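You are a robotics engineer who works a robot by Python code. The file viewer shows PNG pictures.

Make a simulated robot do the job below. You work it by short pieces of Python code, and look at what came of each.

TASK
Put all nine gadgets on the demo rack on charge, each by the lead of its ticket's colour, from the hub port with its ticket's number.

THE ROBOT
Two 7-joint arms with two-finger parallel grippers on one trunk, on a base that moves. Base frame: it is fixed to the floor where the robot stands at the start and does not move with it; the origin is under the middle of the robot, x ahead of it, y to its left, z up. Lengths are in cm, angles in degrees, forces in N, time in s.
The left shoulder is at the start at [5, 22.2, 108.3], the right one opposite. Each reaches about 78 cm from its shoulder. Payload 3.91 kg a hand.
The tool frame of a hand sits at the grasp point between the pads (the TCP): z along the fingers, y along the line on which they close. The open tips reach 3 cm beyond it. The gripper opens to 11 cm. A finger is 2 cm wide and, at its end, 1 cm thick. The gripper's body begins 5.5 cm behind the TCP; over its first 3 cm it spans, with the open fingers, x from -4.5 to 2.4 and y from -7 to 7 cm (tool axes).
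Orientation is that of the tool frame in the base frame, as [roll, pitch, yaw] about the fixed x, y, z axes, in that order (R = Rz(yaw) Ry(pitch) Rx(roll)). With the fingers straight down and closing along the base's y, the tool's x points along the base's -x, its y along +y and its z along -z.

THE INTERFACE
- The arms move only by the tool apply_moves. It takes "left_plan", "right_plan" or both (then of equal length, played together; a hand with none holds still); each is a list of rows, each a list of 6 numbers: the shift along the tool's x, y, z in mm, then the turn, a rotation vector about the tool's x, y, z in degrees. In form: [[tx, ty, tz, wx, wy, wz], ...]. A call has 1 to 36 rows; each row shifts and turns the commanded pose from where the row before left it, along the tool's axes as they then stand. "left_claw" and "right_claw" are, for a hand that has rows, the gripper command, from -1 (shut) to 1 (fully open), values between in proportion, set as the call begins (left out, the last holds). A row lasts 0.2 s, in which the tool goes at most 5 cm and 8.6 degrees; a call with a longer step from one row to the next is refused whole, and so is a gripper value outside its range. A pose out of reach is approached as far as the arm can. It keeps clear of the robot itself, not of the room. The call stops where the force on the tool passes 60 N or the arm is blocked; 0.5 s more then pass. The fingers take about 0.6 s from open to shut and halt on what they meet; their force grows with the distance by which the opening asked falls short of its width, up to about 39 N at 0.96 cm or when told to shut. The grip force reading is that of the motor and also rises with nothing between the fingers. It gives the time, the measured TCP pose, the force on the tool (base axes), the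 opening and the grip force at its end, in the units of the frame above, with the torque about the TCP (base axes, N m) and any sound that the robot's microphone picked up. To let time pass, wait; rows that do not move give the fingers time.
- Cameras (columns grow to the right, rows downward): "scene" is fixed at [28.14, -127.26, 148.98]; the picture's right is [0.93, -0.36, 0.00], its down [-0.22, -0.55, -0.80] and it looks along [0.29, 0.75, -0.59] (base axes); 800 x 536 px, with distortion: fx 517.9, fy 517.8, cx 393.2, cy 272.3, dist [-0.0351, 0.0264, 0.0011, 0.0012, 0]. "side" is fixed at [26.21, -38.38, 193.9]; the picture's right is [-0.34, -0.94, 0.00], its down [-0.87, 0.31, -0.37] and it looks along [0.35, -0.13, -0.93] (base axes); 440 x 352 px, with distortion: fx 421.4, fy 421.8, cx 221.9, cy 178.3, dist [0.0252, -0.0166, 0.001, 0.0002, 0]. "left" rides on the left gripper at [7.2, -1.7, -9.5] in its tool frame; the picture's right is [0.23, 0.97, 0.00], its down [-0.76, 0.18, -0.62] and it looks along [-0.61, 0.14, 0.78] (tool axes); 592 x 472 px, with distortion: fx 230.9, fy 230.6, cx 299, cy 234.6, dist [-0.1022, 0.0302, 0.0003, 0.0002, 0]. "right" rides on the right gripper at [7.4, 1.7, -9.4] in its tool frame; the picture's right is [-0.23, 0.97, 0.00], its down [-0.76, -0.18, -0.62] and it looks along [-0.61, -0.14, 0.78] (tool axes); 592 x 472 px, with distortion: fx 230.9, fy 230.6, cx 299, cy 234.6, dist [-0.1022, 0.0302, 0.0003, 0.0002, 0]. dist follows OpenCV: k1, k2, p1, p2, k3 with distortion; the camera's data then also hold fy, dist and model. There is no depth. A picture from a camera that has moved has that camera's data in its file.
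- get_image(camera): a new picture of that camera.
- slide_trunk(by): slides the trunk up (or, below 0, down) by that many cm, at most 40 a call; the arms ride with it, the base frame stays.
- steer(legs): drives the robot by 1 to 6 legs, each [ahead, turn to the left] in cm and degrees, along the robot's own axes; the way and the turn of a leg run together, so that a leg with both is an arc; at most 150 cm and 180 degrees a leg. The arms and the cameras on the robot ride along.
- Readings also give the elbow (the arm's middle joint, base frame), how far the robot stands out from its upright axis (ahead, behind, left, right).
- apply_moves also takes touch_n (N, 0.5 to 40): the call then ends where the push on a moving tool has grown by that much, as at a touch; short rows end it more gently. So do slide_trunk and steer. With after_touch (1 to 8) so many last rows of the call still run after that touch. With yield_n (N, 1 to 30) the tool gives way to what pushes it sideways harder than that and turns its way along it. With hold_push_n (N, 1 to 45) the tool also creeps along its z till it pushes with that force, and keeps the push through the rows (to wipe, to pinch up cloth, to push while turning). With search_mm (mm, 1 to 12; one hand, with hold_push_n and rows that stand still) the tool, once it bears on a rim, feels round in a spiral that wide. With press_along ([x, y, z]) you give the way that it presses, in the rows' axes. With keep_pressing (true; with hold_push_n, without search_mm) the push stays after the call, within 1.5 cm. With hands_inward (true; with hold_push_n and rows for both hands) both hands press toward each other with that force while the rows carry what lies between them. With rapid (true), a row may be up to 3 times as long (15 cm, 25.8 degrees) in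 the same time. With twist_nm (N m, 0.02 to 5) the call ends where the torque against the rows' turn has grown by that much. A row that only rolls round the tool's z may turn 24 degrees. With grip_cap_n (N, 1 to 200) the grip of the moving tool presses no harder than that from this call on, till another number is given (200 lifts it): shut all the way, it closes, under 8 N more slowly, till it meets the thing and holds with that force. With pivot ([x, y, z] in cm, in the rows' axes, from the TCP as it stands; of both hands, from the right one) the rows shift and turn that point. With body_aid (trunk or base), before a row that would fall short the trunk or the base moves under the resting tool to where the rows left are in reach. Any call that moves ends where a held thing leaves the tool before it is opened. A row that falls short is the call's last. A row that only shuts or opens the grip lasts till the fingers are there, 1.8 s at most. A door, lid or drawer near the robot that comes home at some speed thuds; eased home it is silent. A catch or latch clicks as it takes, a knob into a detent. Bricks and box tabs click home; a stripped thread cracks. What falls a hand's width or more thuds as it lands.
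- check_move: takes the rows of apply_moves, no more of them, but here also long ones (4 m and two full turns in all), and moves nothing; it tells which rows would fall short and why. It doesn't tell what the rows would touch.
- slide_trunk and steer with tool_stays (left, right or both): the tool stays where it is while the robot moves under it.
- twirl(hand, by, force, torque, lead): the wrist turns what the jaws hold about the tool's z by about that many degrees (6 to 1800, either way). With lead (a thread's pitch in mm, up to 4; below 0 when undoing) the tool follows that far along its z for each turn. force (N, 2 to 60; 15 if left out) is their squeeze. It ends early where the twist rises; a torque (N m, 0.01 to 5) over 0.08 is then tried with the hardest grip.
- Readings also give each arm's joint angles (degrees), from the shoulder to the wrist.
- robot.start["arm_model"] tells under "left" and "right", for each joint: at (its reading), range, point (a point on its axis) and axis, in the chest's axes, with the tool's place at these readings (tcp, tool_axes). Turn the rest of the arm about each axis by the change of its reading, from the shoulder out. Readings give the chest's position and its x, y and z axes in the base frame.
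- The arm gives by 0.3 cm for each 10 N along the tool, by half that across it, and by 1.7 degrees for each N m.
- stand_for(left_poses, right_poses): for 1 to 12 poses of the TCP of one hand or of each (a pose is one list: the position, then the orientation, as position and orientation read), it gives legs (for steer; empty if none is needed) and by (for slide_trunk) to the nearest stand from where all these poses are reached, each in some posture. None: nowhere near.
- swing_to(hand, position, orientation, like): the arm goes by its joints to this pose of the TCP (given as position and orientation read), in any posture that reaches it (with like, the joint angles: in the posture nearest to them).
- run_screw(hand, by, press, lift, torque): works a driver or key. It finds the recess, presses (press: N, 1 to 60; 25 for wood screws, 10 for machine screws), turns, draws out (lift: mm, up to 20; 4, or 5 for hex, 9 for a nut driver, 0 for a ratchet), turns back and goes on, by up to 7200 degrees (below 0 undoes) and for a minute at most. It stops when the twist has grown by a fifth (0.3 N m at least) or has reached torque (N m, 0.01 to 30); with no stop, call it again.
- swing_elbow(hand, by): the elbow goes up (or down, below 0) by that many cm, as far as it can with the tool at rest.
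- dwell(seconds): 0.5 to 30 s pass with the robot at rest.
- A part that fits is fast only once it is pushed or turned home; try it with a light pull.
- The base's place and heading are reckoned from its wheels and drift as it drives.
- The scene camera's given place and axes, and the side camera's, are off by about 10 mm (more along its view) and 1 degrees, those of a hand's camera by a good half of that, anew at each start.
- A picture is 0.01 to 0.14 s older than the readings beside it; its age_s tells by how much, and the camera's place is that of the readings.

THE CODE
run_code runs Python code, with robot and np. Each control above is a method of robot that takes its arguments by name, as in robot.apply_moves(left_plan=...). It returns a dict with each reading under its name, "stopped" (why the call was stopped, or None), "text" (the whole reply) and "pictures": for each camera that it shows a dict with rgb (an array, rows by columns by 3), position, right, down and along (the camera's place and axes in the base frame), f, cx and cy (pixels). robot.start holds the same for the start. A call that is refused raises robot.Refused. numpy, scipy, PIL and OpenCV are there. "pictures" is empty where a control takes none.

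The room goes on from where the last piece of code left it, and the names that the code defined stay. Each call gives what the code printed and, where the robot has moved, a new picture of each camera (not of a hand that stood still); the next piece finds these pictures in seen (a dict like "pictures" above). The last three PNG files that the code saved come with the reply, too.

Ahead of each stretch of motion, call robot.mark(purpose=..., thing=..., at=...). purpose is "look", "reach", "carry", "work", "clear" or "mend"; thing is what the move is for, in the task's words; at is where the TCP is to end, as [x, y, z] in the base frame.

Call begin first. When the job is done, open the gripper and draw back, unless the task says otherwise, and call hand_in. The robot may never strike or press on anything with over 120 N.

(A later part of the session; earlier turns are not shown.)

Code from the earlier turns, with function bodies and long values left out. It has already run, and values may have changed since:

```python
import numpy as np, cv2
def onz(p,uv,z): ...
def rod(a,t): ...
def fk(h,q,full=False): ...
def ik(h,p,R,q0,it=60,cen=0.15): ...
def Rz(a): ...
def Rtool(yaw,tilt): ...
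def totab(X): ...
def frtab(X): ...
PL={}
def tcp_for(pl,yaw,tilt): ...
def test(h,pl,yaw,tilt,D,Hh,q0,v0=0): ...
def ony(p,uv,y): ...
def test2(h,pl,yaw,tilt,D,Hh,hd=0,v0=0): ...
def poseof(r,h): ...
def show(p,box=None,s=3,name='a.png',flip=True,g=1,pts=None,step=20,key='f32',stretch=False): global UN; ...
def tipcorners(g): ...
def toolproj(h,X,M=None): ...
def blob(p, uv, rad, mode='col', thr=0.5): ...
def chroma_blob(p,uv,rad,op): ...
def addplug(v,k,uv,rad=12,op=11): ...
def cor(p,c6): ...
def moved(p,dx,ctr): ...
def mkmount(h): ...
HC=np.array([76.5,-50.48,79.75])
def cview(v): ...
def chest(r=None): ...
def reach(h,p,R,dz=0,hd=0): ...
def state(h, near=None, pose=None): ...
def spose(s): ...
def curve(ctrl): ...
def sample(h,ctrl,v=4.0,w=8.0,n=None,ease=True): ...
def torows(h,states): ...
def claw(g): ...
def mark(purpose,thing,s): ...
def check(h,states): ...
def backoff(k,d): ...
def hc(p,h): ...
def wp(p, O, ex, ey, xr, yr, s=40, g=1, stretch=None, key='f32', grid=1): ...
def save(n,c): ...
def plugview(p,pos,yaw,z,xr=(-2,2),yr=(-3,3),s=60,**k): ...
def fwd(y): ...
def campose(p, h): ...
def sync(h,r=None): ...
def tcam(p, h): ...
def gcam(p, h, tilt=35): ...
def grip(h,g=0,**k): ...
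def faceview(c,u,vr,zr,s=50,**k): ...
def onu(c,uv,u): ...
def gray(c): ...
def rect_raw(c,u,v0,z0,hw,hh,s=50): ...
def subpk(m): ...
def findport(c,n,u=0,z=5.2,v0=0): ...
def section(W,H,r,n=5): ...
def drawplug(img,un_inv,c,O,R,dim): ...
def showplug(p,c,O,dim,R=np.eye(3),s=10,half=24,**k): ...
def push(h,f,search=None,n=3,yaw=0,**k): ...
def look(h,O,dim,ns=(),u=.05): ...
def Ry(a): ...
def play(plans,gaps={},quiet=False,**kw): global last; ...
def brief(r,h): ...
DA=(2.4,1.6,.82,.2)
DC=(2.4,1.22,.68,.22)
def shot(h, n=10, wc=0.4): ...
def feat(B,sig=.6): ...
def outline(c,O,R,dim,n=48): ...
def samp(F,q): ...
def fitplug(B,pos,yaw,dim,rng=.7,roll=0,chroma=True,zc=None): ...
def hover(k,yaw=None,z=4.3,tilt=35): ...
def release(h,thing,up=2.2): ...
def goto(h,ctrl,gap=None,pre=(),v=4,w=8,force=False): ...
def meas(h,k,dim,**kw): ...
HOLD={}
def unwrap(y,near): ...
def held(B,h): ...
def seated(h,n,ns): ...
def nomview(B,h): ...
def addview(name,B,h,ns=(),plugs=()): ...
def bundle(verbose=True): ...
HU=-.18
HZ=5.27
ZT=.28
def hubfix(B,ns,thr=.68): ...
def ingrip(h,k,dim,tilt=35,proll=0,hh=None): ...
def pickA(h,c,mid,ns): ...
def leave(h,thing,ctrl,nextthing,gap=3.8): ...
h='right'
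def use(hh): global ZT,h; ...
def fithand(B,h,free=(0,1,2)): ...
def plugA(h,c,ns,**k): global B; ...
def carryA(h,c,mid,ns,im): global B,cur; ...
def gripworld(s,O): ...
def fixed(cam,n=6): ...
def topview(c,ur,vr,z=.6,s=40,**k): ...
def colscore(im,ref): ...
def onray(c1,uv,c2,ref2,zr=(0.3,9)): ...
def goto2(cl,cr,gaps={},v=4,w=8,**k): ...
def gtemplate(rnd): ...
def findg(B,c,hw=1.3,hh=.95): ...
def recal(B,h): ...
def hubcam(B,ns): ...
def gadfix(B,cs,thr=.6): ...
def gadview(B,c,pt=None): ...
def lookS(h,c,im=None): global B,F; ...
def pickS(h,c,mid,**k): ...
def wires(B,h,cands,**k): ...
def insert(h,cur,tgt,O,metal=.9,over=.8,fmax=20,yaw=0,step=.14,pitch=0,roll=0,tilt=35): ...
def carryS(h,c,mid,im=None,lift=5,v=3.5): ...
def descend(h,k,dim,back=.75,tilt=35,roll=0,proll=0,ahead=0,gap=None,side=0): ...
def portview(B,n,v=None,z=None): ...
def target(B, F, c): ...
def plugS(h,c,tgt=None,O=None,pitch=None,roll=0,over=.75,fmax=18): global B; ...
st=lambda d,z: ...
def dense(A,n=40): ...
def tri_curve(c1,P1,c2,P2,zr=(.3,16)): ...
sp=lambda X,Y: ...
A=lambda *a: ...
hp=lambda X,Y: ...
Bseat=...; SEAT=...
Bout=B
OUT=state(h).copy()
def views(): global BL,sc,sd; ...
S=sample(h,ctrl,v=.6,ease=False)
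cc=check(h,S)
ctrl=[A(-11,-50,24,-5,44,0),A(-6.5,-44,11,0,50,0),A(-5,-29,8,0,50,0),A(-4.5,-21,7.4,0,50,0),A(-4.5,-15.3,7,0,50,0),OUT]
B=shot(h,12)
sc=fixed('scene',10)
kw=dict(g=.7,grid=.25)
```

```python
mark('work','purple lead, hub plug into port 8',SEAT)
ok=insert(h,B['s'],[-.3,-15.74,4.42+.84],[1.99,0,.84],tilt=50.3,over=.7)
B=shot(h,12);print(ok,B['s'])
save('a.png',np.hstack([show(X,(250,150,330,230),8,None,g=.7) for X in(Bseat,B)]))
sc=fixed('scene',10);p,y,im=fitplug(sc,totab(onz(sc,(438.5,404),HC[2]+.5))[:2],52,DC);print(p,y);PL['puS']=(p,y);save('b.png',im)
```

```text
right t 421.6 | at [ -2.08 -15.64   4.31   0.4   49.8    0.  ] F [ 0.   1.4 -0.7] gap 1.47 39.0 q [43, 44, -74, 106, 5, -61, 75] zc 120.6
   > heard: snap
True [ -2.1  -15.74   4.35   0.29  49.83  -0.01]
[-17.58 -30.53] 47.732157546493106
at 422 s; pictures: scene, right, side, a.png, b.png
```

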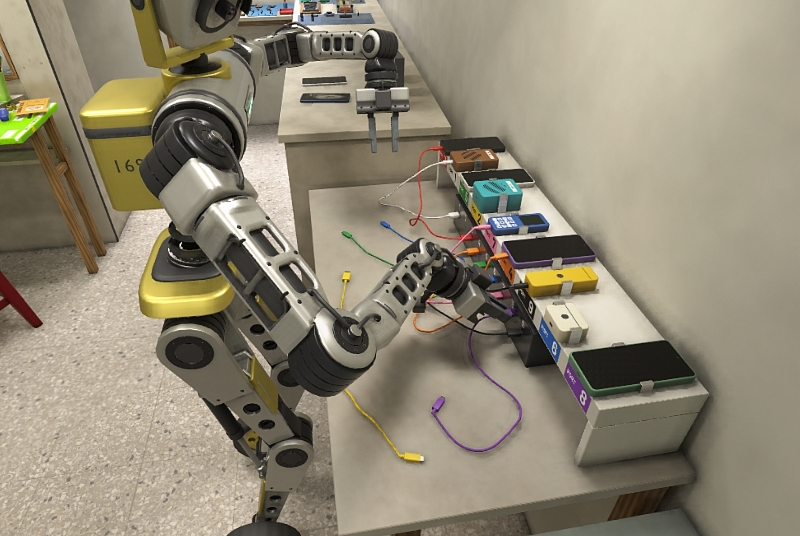

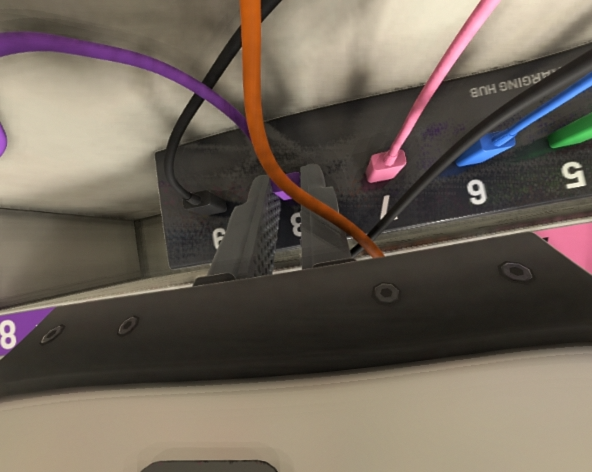

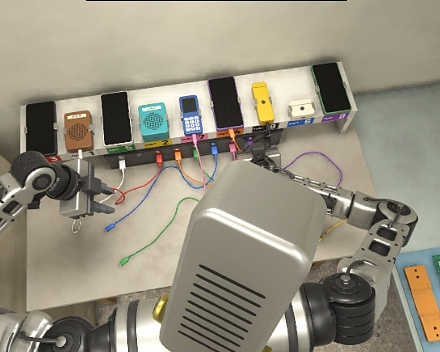

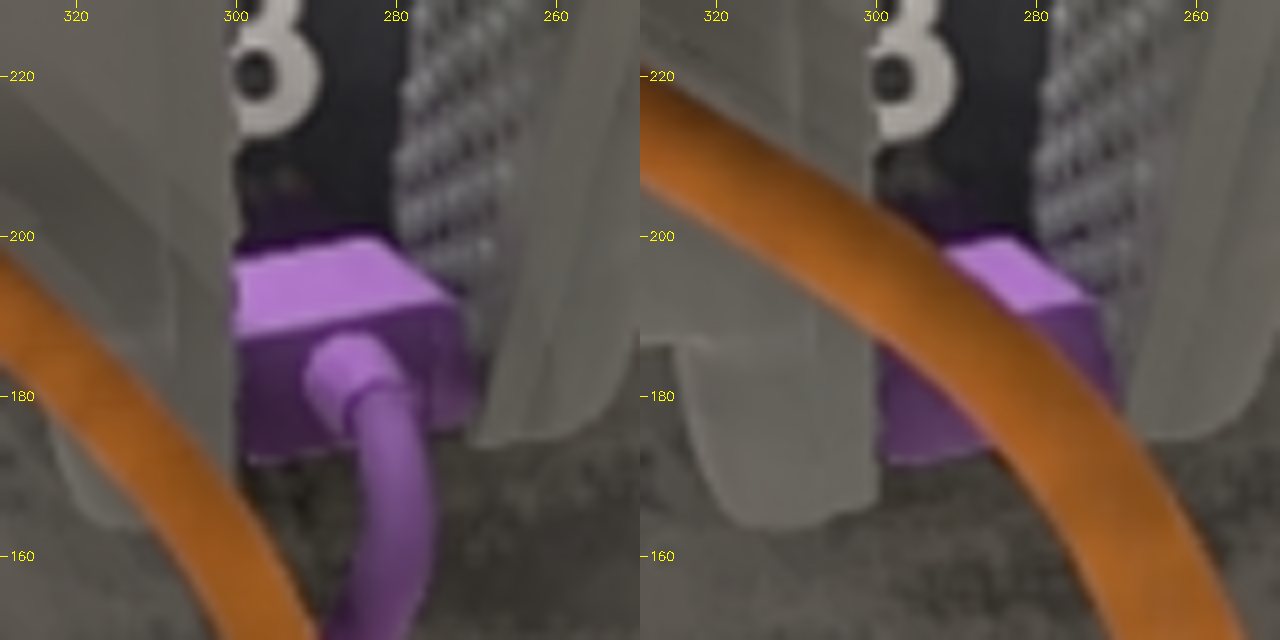

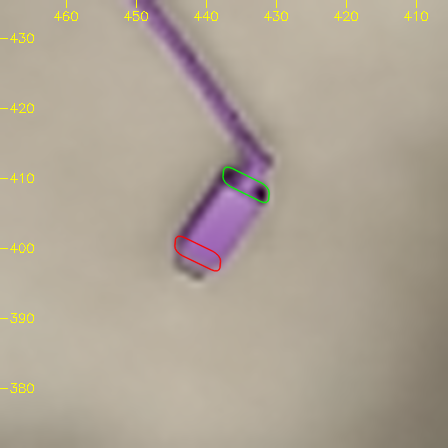

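```python
s0=state(h);hv=hover('puS')
ctrl=[s0+[-1.6,0,3,0,0,0],A(-4.6,-19,8,0,50,0),A(-6,-28,9.5,4,47,0),A(-14,-32,9,32,38,0),hv]
print(np.round(sample(h,ctrl,v=3),1))
mark('reach','purple lead, gadget plug',hv)
r=goto(h,ctrl,gap=2.7,pre=[s0],v=3)
if r: B=meas(h,'puS',DC);save('b.png',plugview(B,PL['puS'][0],PL['puS'][1],.4,xr=(-5,5),yr=(-5,5),s=50))
```

```text
[[ -2.6 -15.9   5.2   0.   50.    0. ]
 [ -3.6 -16.5   6.9   0.   50.    0. ]
 [ -4.5 -19.1   8.    0.5  49.6   0. ]
 [ -5.1 -21.9   8.5   1.6  48.9   0. ]
 [ -6.  -24.7   8.9   4.3  47.6   0. ]
 [ -7.5 -27.2   9.1   9.5  45.6   0. ]
 [ -9.6 -29.2   9.1  16.8  43.    0. ]
 [-11.8 -30.4   8.7  24.4  40.7   0. ]
 [-13.9 -31.1   7.8  32.1  38.5   0. ]
 [-16.  -31.3   6.3  39.9  36.6   0. ]
 [-17.5 -31.2   5.   45.4  35.5   0. ]
 [-18.1 -31.1   4.3  47.7  35.    0. ]]
right t 424.9 | at [-18.12 -30.95   4.31  47.67  35.    -0.33] F [ 0.6  0.  -0.8] gap 2.68 0.1 q [45, 89, -82, 113, 98, -26, -40] zc 120.58
puS was [-17.58 -30.53] 47.7 now [-17.6  -30.36] 48.2 hand [-18.16 -31.05   4.25  47.67  34.94  -0.31]
at 425 s; pictures: scene, right, side, a.png, b.png
```

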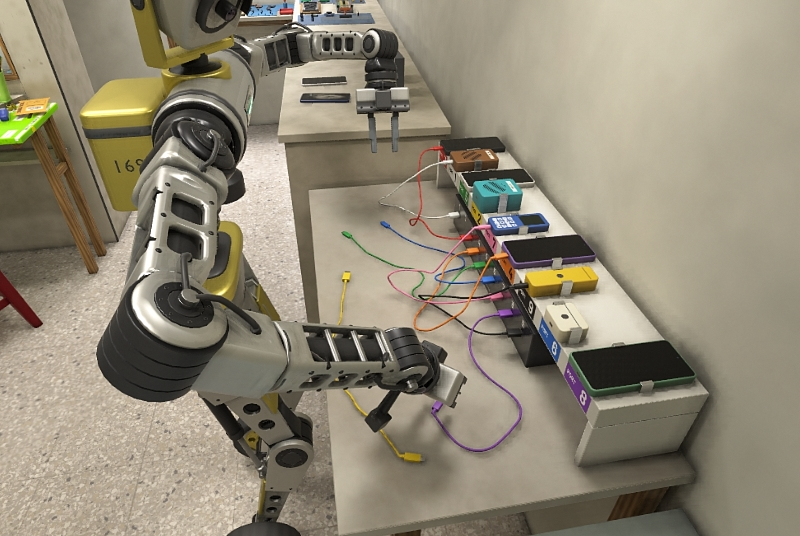

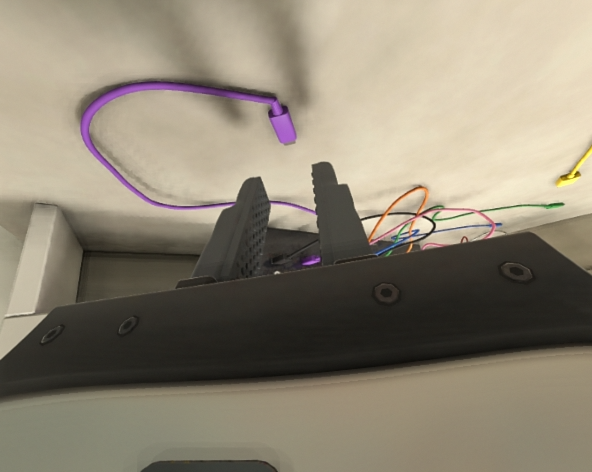

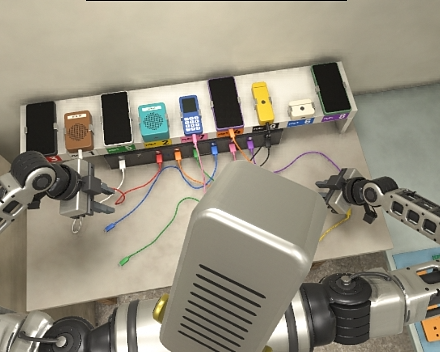

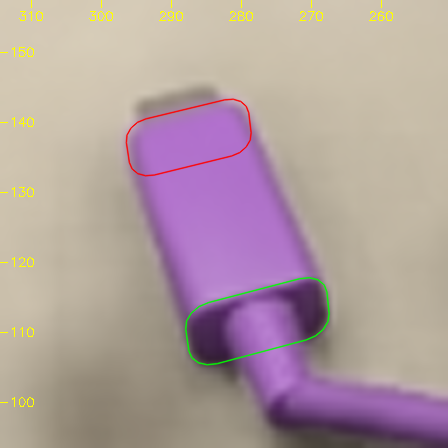

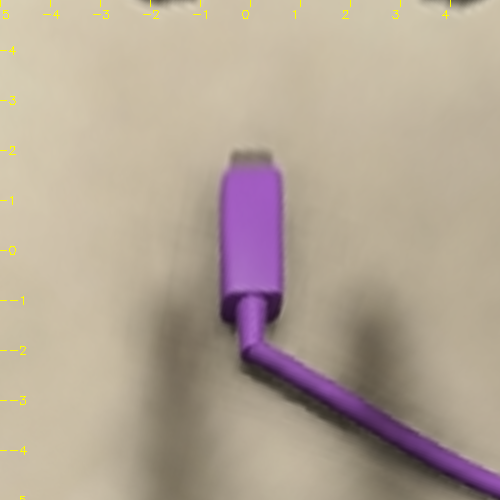

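```python
mark('reach','purple lead, gadget plug',np.r_[PL['puS'][0][:2]-.68*fwd(48),ZT,48,35,0])
pickS(h,'pu',[A(-15,-35,12,22,35,0)])
```

```text
(resync)
right t 428.4 | at [-18.1  -30.81   0.24  48.11  35.1   -0.41] F [0.2 0.5 0.7] gap 2.67 0.0 q [42, 84, -84, 107, 99, -22, -43] zc 120.58
   > a touch in row 10; it went on from row 16
in grip frame: shoulder 1.94 side -0.11 yaw -0.3 z 0.24
right t 429.0 | at [-17.96 -30.93   0.27  48.11  35.1   -0.41] F [-0.1  0.1  0.5] gap 1.08 38.9 q [42, 84, -83, 107, 99, -22, -43] zc 120.58
right t 431.5 | at [ -4.94 -38.4   14.33   0.01  35.    -0.41] F [ 0.5  0.4 -0.4] gap 1.08 39.3 q [56, 79, -66, 105, 63, -52, 32] zc 120.58
sockets [('bl', 0.94, np.float64(-0.02), np.float64(-0.13)), ('pu', 0.92, np.float64(-0.11), np.float64(-0.18))]
hand [ -5.08 -38.42  14.23  -0.03  34.98  -0.43]
in hand: shoulder [1.94 0.   0.33] nose-up 8.3 roll 2.4
at 431 s; pictures: scene, right, side, a.png
```

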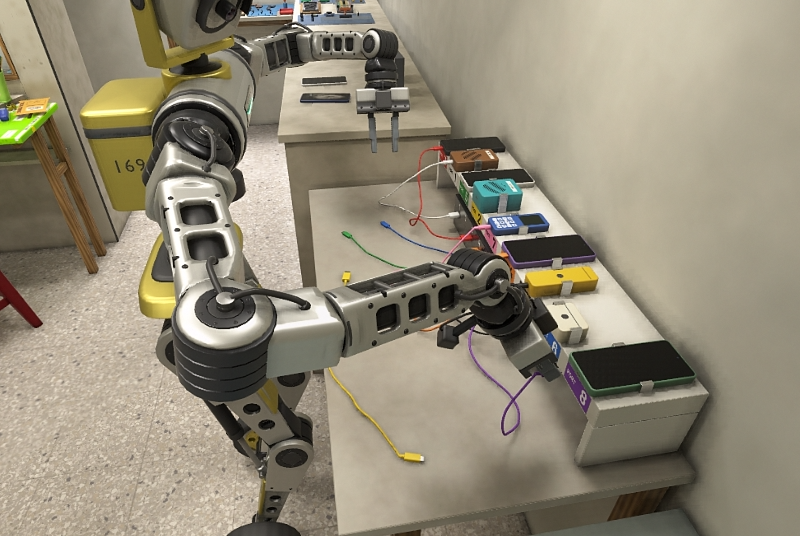

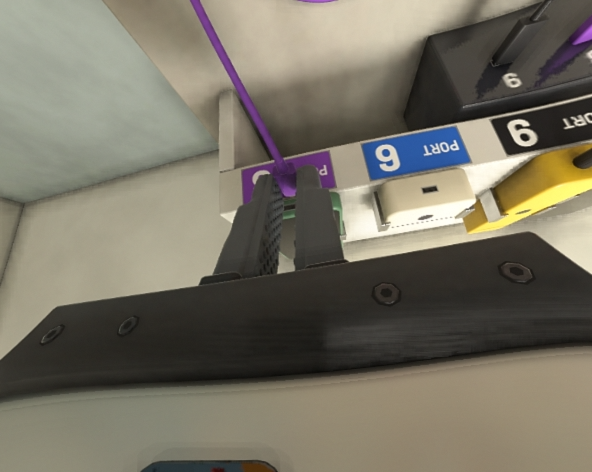

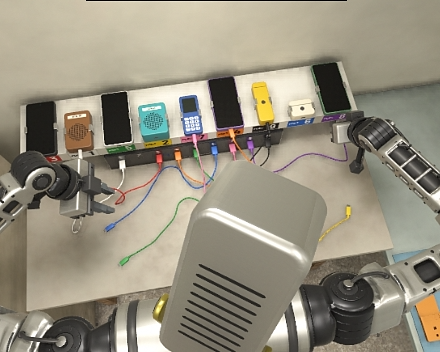

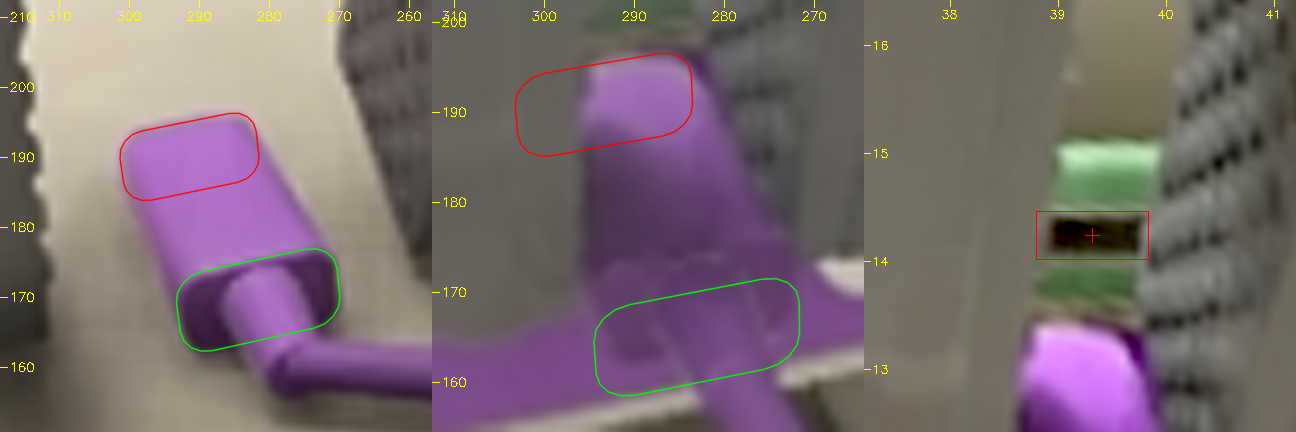

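```python
print(HOLD[h]['O']);t=target(B,F,'pu');print(t)
def wires2(B,h,cands,**k):
    H=HOLD[h];c=gcam(B,h,H['tilt']);return np.hstack([showplug(B,c,O,H['dim'],R=Ry(-p),s=9,half=24,**k) for O,p in cands])
save('a.png',wires2(B,h,[([1.94,0,.27],0),([1.94,0,.30],2),([1.94,0,.32],4)],g=.8,stretch=[2,90]))
```

```text
[1.94 0.   0.26]
model [ -0.34 -39.28  14.32] own [ -0.34 -39.29  14.3 ] 0.91706026
[ -0.34 -39.29  14.3 ]
at 431 s; pictures: a.png
```

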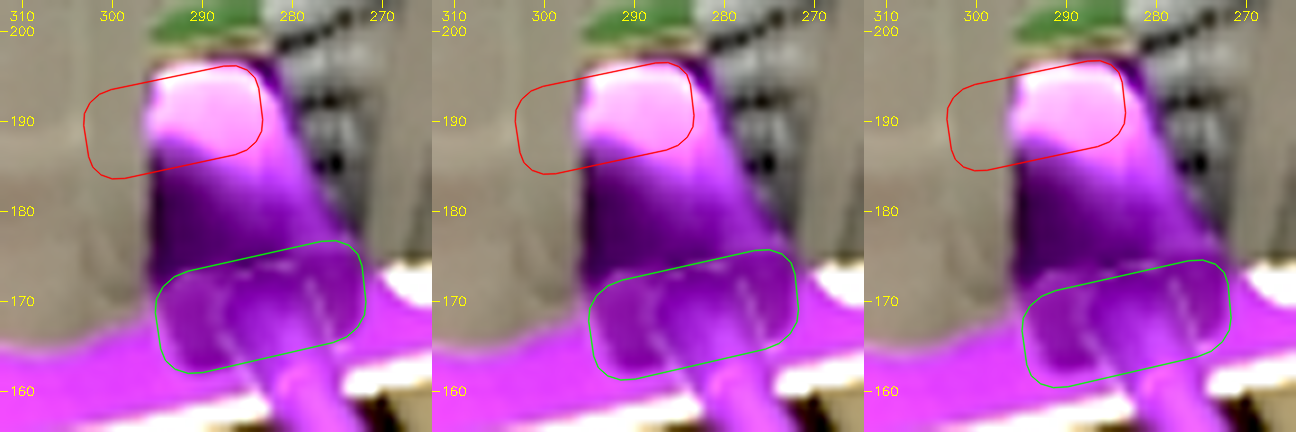

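```python
ok=plugS(h,'pu',O=[1.92,0,.30],pitch=1.5)
sc=fixed('scene',10);sd=fixed('side',10)
for k,uv,y0,dim in[('blS',(384.5,224),118,DC),('grS',(346.5,234),135,DC),('yeA',(346,276.5),70,DA),('yeS',(412,457),0,DC)]:
    p,y,im=fitplug(sc,totab(onz(sc,uv,HC[2]+.6))[:2],y0,dim);print(k,p,y);PL[k]=(p,y)
BL=shot('left');save('a.png',np.hstack([topview(sd,(-38,2),(-8,42),s=14,grid=2),topview(BL,(-38,2),(-8,42),s=14,grid=2)]))
```

```text
model [ -0.34 -39.28  14.32] own [ -0.34 -39.29  14.3 ] 0.91706026
right t 436.2 | at [ -2.18 -39.34  14.12  -0.01  33.8   -0.17] F [-1.   1.   1.9] gap 1.08 39.4 q [59, 73, -67, 96, 66, -53, 26] zc 120.58
   > heard: snap
snap True socket from finger corner [1.83 0.08 0.25] assumed [1.92 0.   0.3 ]
blS [-17.3   26.55] 116.80682623906094
grS [-27.23  23.48] 121.57791190782265
yeA [-29.11   6.6 ] 77.11253491318111
yeS [-23.82 -39.54] -16.86789978846557
at 436 s; pictures: scene, right, side, a.png
```

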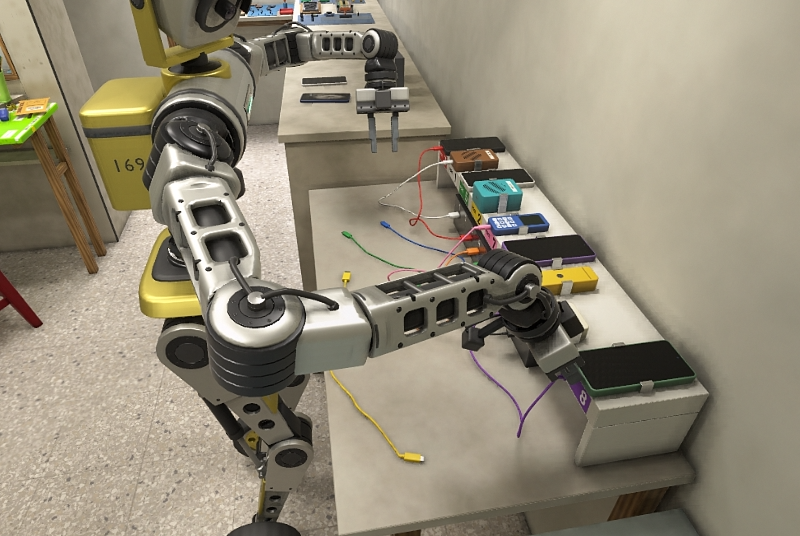

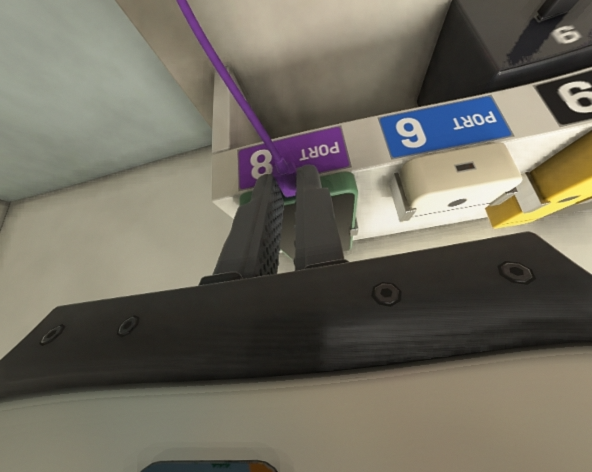

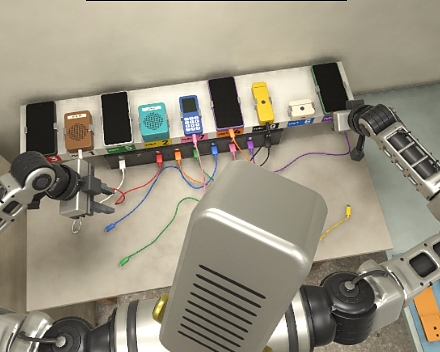

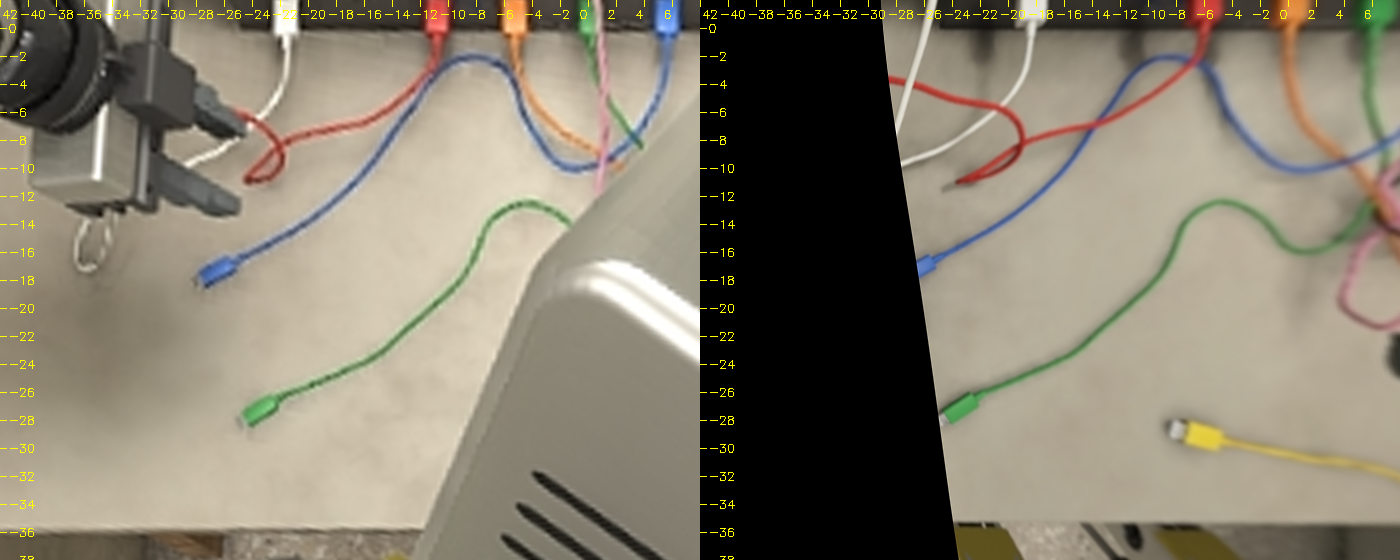

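```python
s0=state('right');hv=hover('blS');print(hv,state('left'))
cr=[s0+[-1.5,0,2.5,0,0,0],A(-9,-33,20,10,35,0),A(-13,-8,21,55,33,0),A(-16,19,15,103,35,0),hv]
Sr=sample('right',cr);print(len(Sr))
check('right',np.vstack([Sr,hv-[0,0,4.2,0,0,0]]))
cl=[A(-20,36,24,-65,28,0),A(-24,44,22,-20,30,0)]
n=len(Sr);Sl=sample('left',cl,n=n)
print(robot.check_move(left_plan=torows('left',Sl),right_plan=torows('right',Sr))['text'])
ya=hover('yeA');check('left',sample('left',cl+[A(-28,25,16,40,35,0),ya,ya-[0,0,4,0,0,0]]))
```

```text
[-16.94  25.84   4.3  116.81  35.     0.  ] [-18.  22.  22. -95.  25.  -0.]
21
check: every row is in reach
every row is in reach
check: left hand would fall short: row 12, 13, 14, 15, 16, 17, 18, 19, 20, 21, 22, 23, 24 (row 12: joint 4 at its end (1 is at the shoulder); short by 1.5 cm and 8.0 degrees; the last pose is in reach with the trunk moved by -5.0 cm; with body_aid the robot looks for a place from which the rows are in reach)
at 436 s; pictures: scene, side
```

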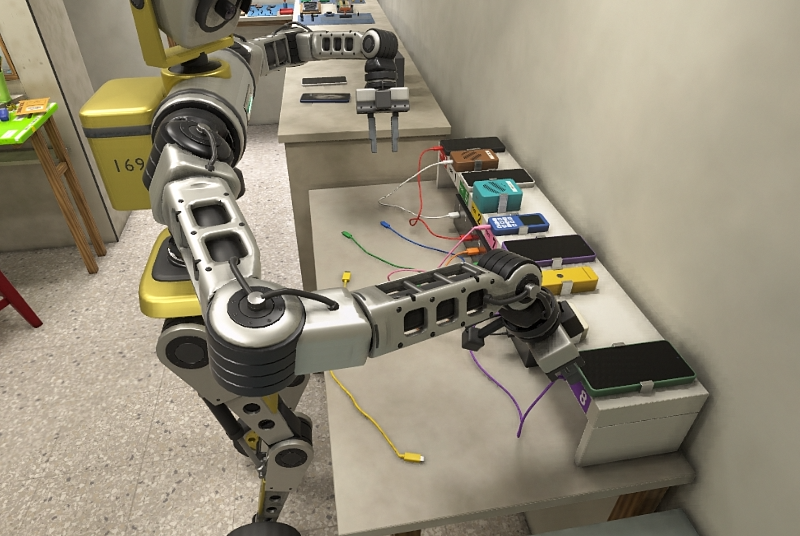

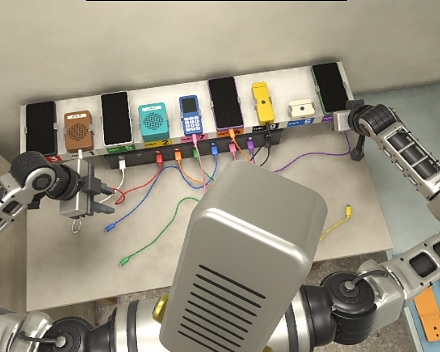

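```python
cl=[A(-20,36,24,-115,26,0),A(-24,43,22,-150,28,0)]
n=len(Sr);Sl=sample('left',cl,n=n)
PLn={'left':np.vstack([state('left'),Sl]),'right':np.vstack([state('right'),Sr])}
t=robot.check_move(**{k+'_plan':torows(k,S) for k,S in PLn.items()})['text'];print(t)
if 'every row' in t:
    mark('reach','blue lead, gadget plug',hv)
    r=play(PLn,{'right':2.7})
    B=meas(h,'blS',DC);save('b.png',plugview(B,PL['blS'][0],PL['blS'][1],.4,xr=(-5,5),yr=(-5,5),s=50))
```

```text
every row is in reach
left t 441.3 | at [ -24.26   42.68   22.01 -149.75   27.5     0.09] F [-0.7 -0.2 -0.2] gap 3.36 0.1 q [67, 85, -63, 102, 111, -112, -127] zc 120.38
right t 441.3 | at [-16.8   25.98   4.2  116.7   35.1    0.  ] F [-0.4  0.7 -0.2] gap 2.71 0.0 q [60, -16, -81, 50, 87, -64, -61] zc 120.38
blS was [-17.3   26.55] 116.8 now [-17.37  26.54] 118.3 hand [-16.85  25.93   4.19 116.73  35.06  -0.01]
at 441 s; pictures: scene, right, left, side, a.png, b.png
```

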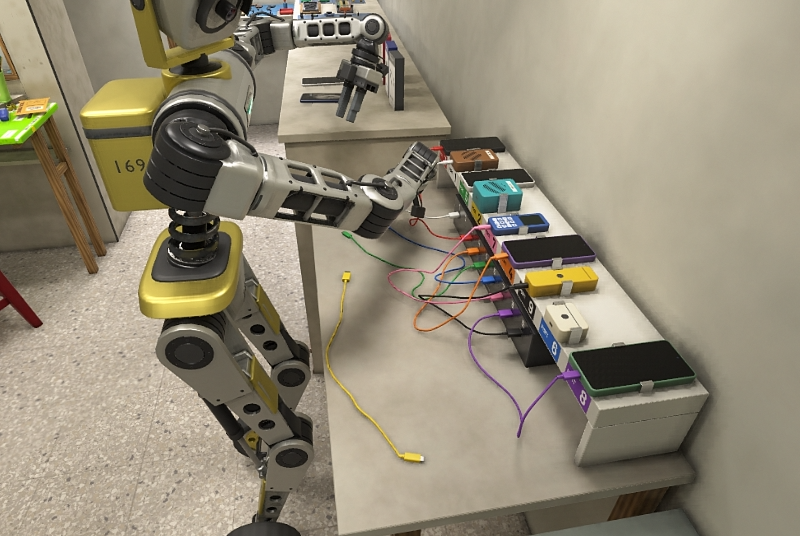

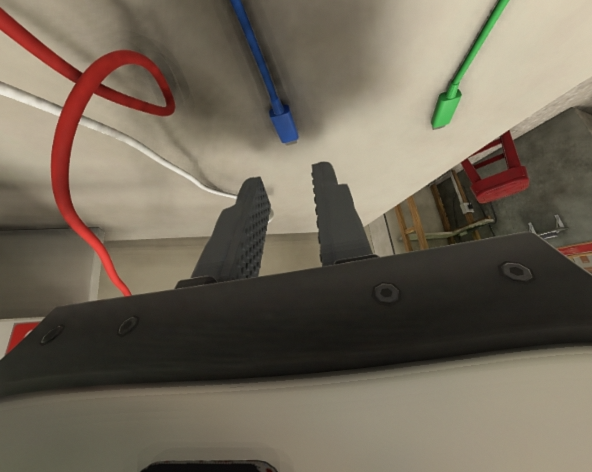

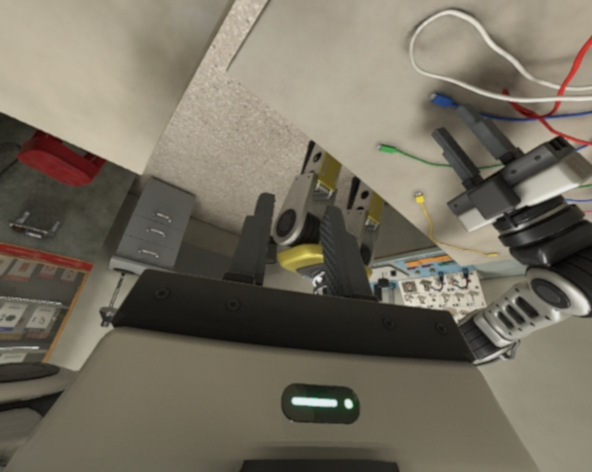

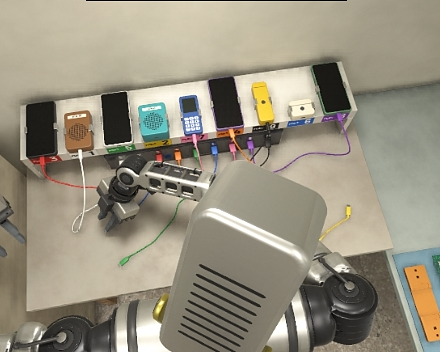

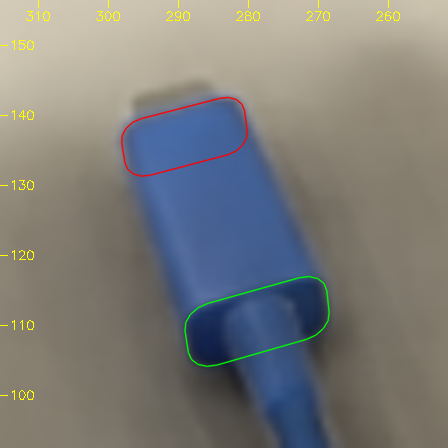

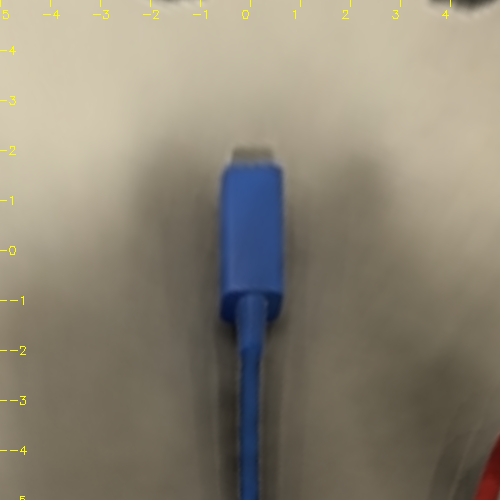

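```python
mid=[A(-20,18,15,100,35,0),A(-15,-1,25,58,35,0),A(-10.5,-19,21,16,35,0)]
goal=A(-5.1,-28.7,14.7,0,35,0)
S=sample(h,[state(h)+[0,0,1,0,0,0]]+mid+[goal+[-4,0,.5,0,0,0],goal],v=3.5,w=7.5);cc=check(h,S)
if 'every row' in cc['text']:
    mark('reach','blue lead, gadget plug',np.r_[PL['blS'][0][:2]-.68*fwd(118),ZT,118,35,0])
    pickS(h,'bl',mid,v=3.0)
```

```text
check: every row is in reach
  (resync)
right t 444.5 | at [-16.85  26.01   0.33 118.2   35.1    0.  ] F [-0.4 -0.1  0.1] gap 2.68 0.0 q [56, -20, -81, 40, 87, -63, -70] zc 120.37
   > a touch in row 8; it went on from row 16
in grip frame: shoulder 1.96 side 0.15 yaw -0.1 z 0.21
right t 445.1 | at [-16.84  26.01   0.35 118.2   35.1    0.  ] F [-0.1 -0.3  0.6] gap 1.11 39.3 q [56, -20, -81, 40, 87, -63, -70] zc 120.37
right t 450.6 | at [ -5.28 -28.53  14.85  -0.22  35.1   -0.16] F [-0.3 -0.2 -0.2] gap 1.11 39.0 q [56, 69, -64, 116, 51, -65, 50] zc 120.37
sockets [('bk', 0.6, np.float64(-0.3), np.float64(-0.08)), ('bl', 0.82, np.float64(-0.18), np.float64(-0.11)), ('pu', 0.65, np.float64(-0.46), np.float64(0.32))]
hand [ -5.29 -28.64  14.85  -0.28  35.11  -0.22]
in hand: shoulder [1.96 0.   0.33] nose-up 17.2 roll 3.6
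at 451 s; pictures: scene, right, side, a.png
```

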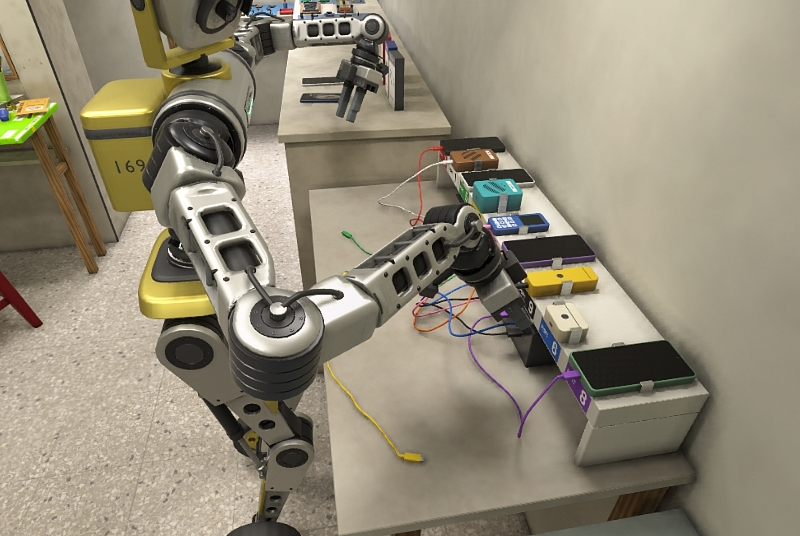

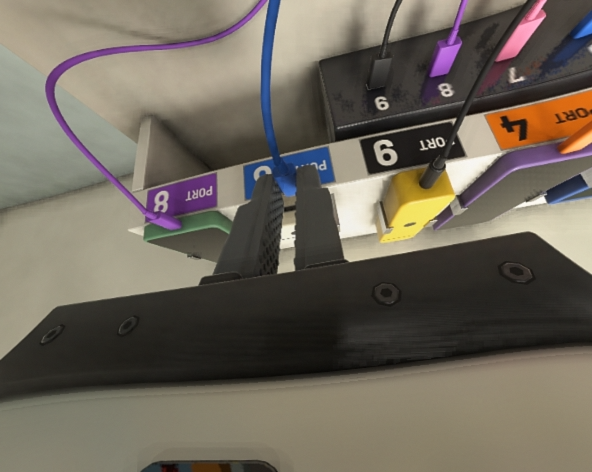

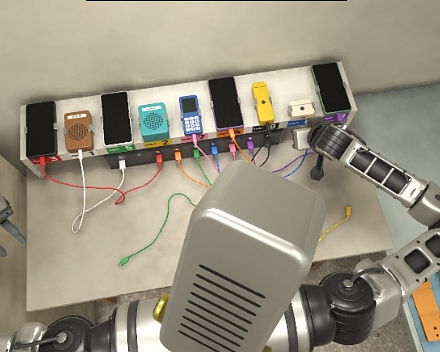

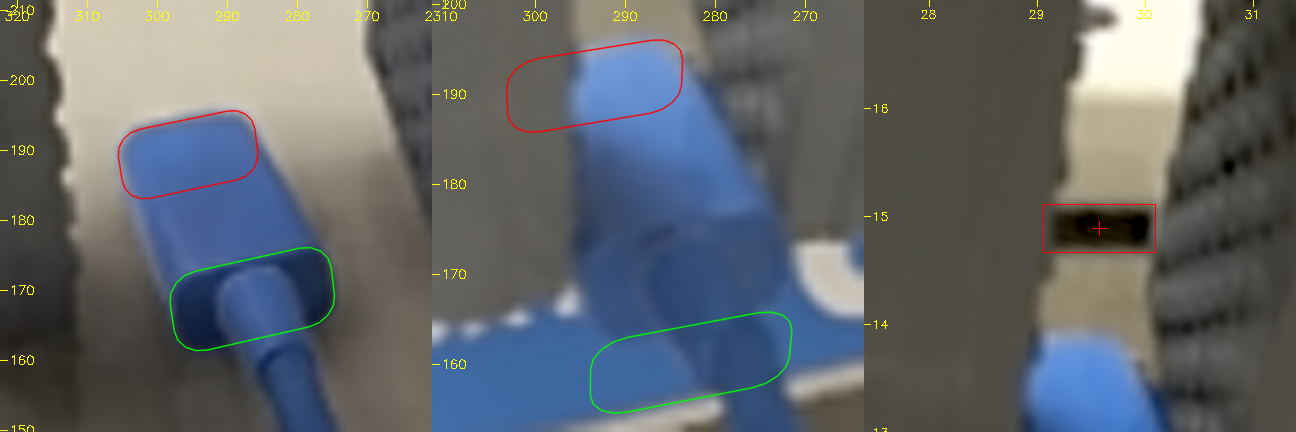

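```python
print(HOLD[h]['O']);t=target(B,F,'bl');print(t)
save('a.png',wires2(B,h,[([1.96,0,.27],0),([1.96,0,.27],-1.5),([1.96,0,.30],1)],g=.8,stretch=[2,70]))
save('b.png',faceview(B,-.4,(-31,-28),(13.5,16.5),200,g=.9,grid=.25))
```

```text
[1.96 0.   0.26]
model [ -0.32 -29.56  14.94] own [ -0.32 -29.56  14.94] 0.8181487
[ -0.32 -29.56  14.94]
at 451 s; pictures: a.png, b.png
```

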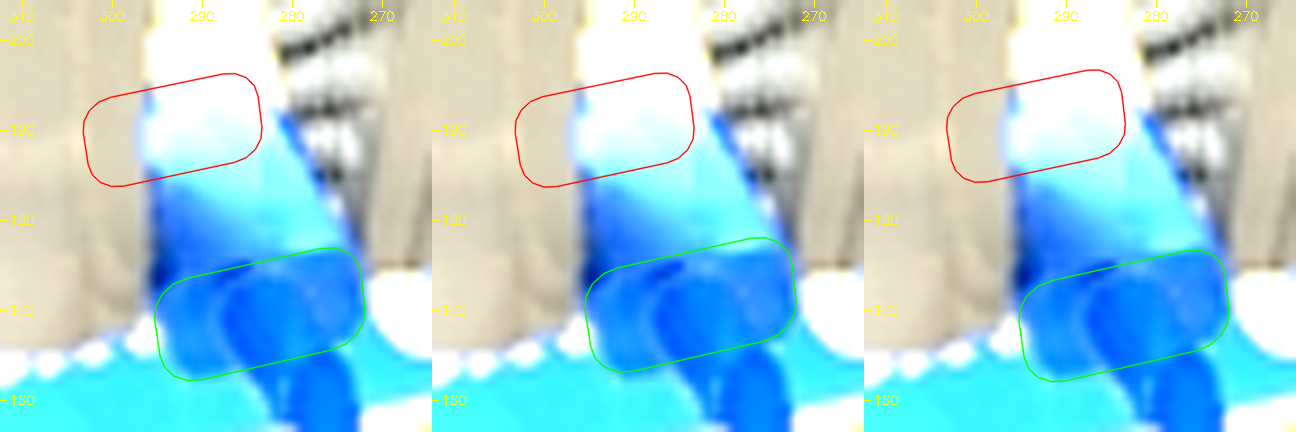

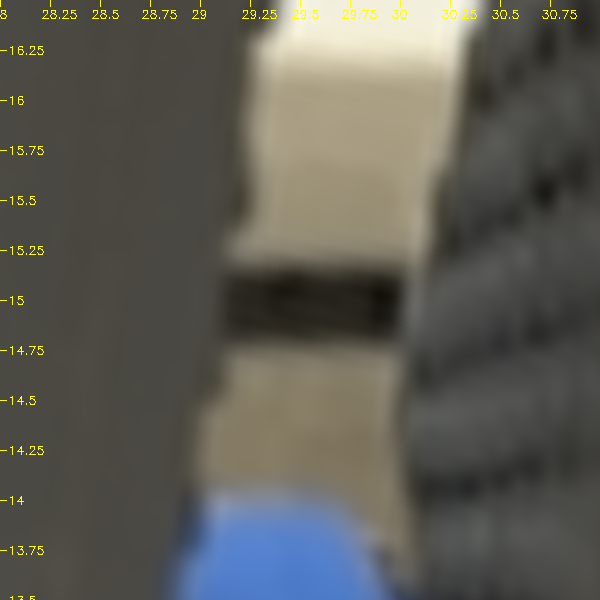

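```python
ok=plugS(h,'bl',tgt=[-.38,-29.55,14.97],O=[1.94,0,.27],pitch=0)
sc=fixed('scene',10);sd=fixed('side',10);BL=shot('left')
save('a.png',np.hstack([topview(sd,(-38,2),(-8,42),s=14,grid=2),topview(BL,(-38,2),(-8,42),s=14,grid=2)]))
```

```text
right t 455.2 | at [ -2.08 -29.63  14.94  -0.23  34.9   -0.33] F [-0.7 -1.6 -0.5] gap 1.11 39.3 q [57, 65, -63, 108, 52, -64, 44] zc 120.37
   > heard: snap
snap True socket from finger corner [1.76 0.03 0.21] assumed [1.94 0.   0.27]
at 455 s; pictures: scene, right, side, a.png
```

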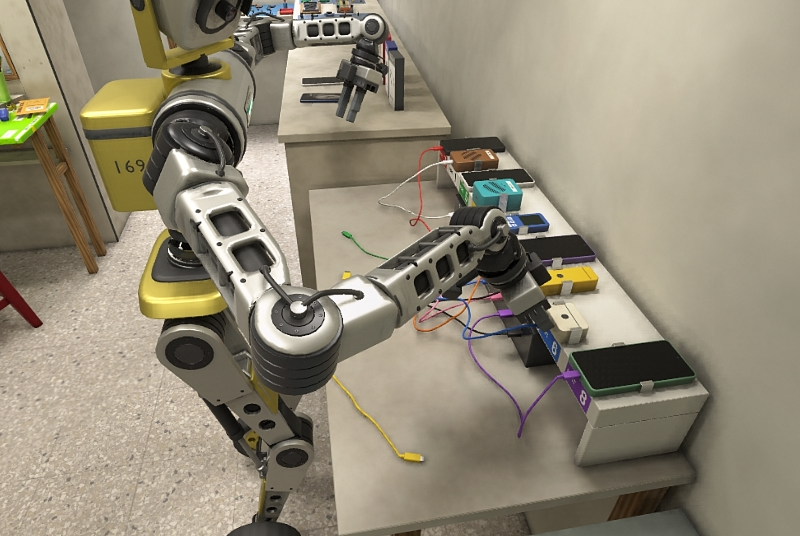

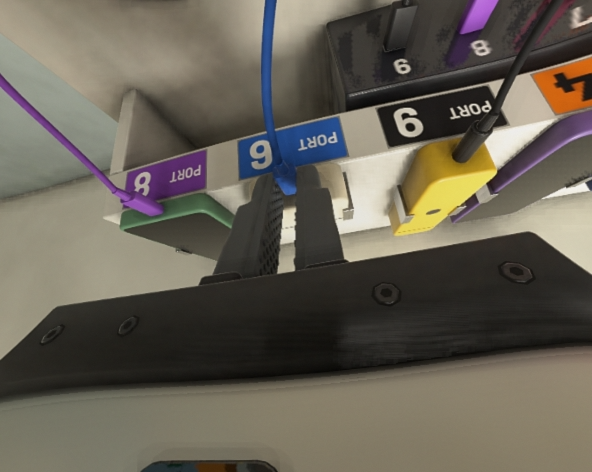

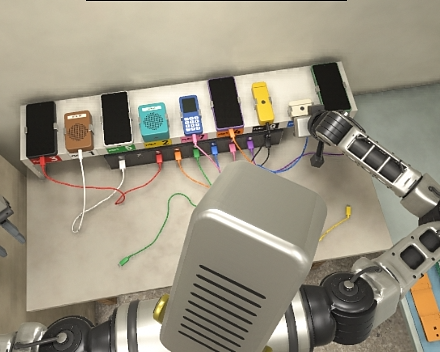

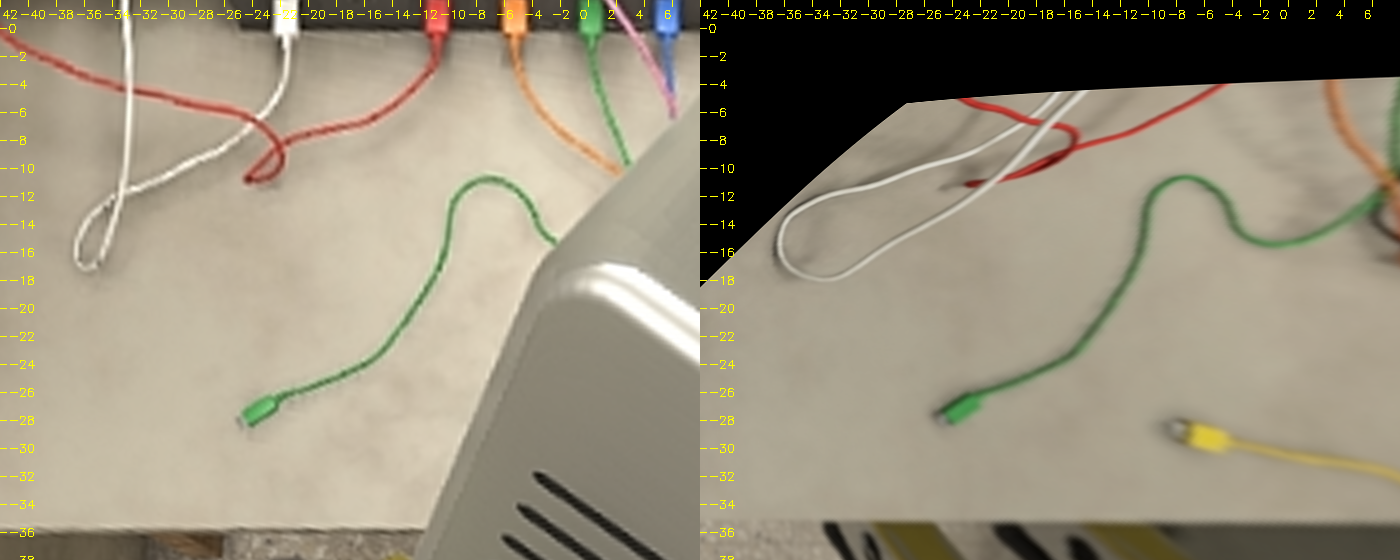

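```python
hv=hover('yeA');print(hv)
ctrl=[A(-8,-25,20,10,35,0),A(-14,-6,21,48,35,0),A(-26,4,12,73,35,0),hv]
r=leave(h,'blue lead',ctrl,'yellow lead, hub plug',gap=3.2)
if r: B=meas(h,'yeA',DA)
```

```text
[-29.29   5.82   4.3   77.11  35.     0.  ]
right t 459.2 | at [-29.41   5.94   4.36  77.24  34.9   -0.08] F [ 0.  -0.2 -0.4] gap 3.17 0.0 q [45, 33, -90, 129, 34, -61, 19] zc 120.51
yeA was [-29.11   6.6 ] 77.1 now [-29.07   6.44] 77.2 hand [-29.36   5.92   4.25  77.21  34.85  -0.11]
at 459 s; pictures: scene, right, side, a.png
```

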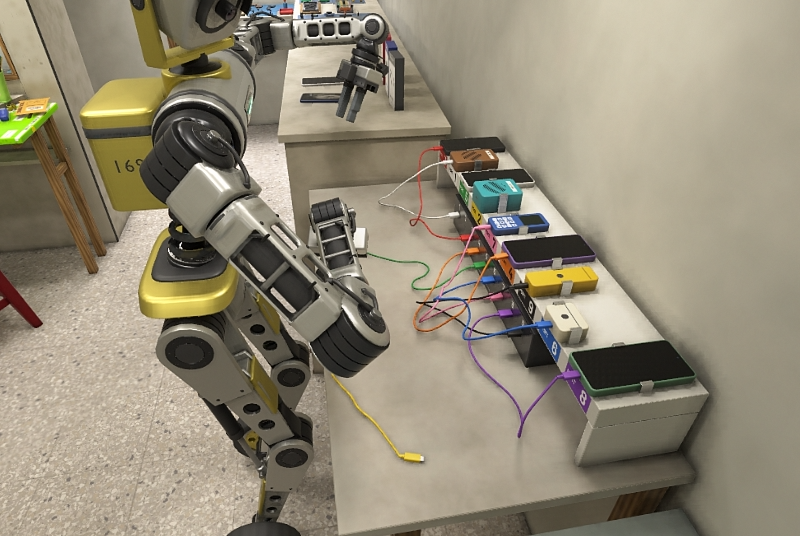

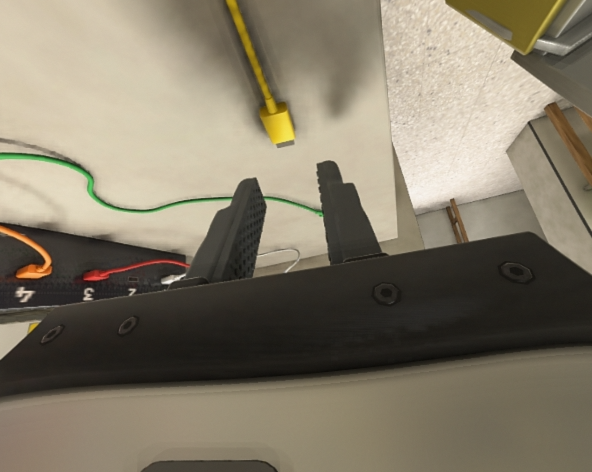

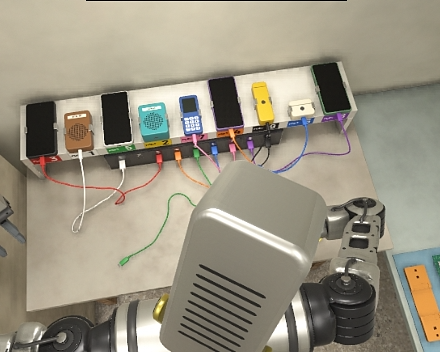

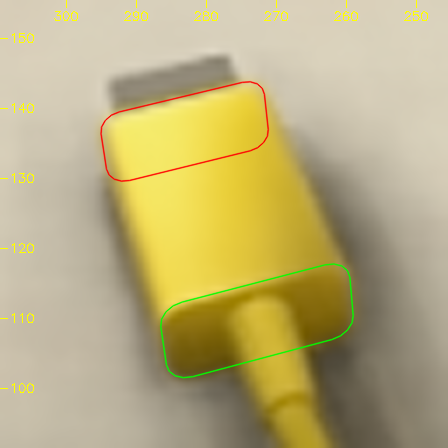

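```python
mid=[A(-22,12,9,48,35,0),A(-13,15.8,7.5,12,35,0)]
goal=A(HU-2.8-1.95,16.15,HZ-.33,0,35,0)
S=sample(h,mid+[goal+[-4,0,.8,0,0,0],goal],v=3.5,w=7.5);cc=check(h,S)
if 'every row' in cc['text']:
    mark('reach','yellow lead, hub plug',np.r_[PL['yeA'][0][:2]-.75*fwd(77),ZT,77,35,0])
    im,xs,dy,t=descend(h,'yeA',DA);save('a.png',im)
    if t and 1.7<xs<2.35 and abs(dy)<.4:
        r=grip(h)
        if 1.35<r[h+'_finger_gap']<1.6:
            s0=state(h);goal=A(HU-2.8-xs,16.15,HZ-HOLD[h]['O'][2],0,35,0);mark('carry','yellow lead, hub plug to port 2',goal)
            r=goto(h,[s0+[0,0,4,0,0,0]]+mid+[goal+[-4,0,.8,0,0,0],goal],v=3,w=7)
            B=shot(h,14);print(B['s']);save('a.png',np.hstack([im[:432,:432],fithand(B,h)]));save('b.png',portview(B,2));print(findport(B,2,HU,HZ))
```

```text
check: every row is in reach
  (resync)
right t 463.0 | at [-29.23   5.84   0.31  76.99  34.9   -0.16] F [ 0.2 -1.2 -0.2] gap 3.17 0.0 q [41, 33, -92, 123, 31, -55, 16] zc 120.51
   > a touch in row 12; it went on from row 16
in grip frame: shoulder 1.94 side 0.00 yaw -0.6 z 0.19
right t 463.6 | at [-29.22   5.84   0.31  76.99  34.9   -0.16] F [0.1 0.  0. ] gap 1.48 38.9 q [41, 33, -92, 123, 31, -55, 16] zc 120.51
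right t 467.1 | at [-4.82 16.24  5.22 -0.07 35.   -0.25] F [0.3 0.5 0.1] gap 1.47 39.2 q [48, -15, -70, 65, 7, -83, 69] zc 120.41
[-4.91 16.17  5.08 -0.07 34.99 -0.2 ]
in hand: shoulder [1.94 0.   0.41] nose-up 2.8 roll -1.4
(array([291.23, 205.46]), np.float32(0.5592378), np.float64(15.447382775545123), np.float64(5.0824107694625855))
at 467 s; pictures: scene, right, side, a.png, b.png
```

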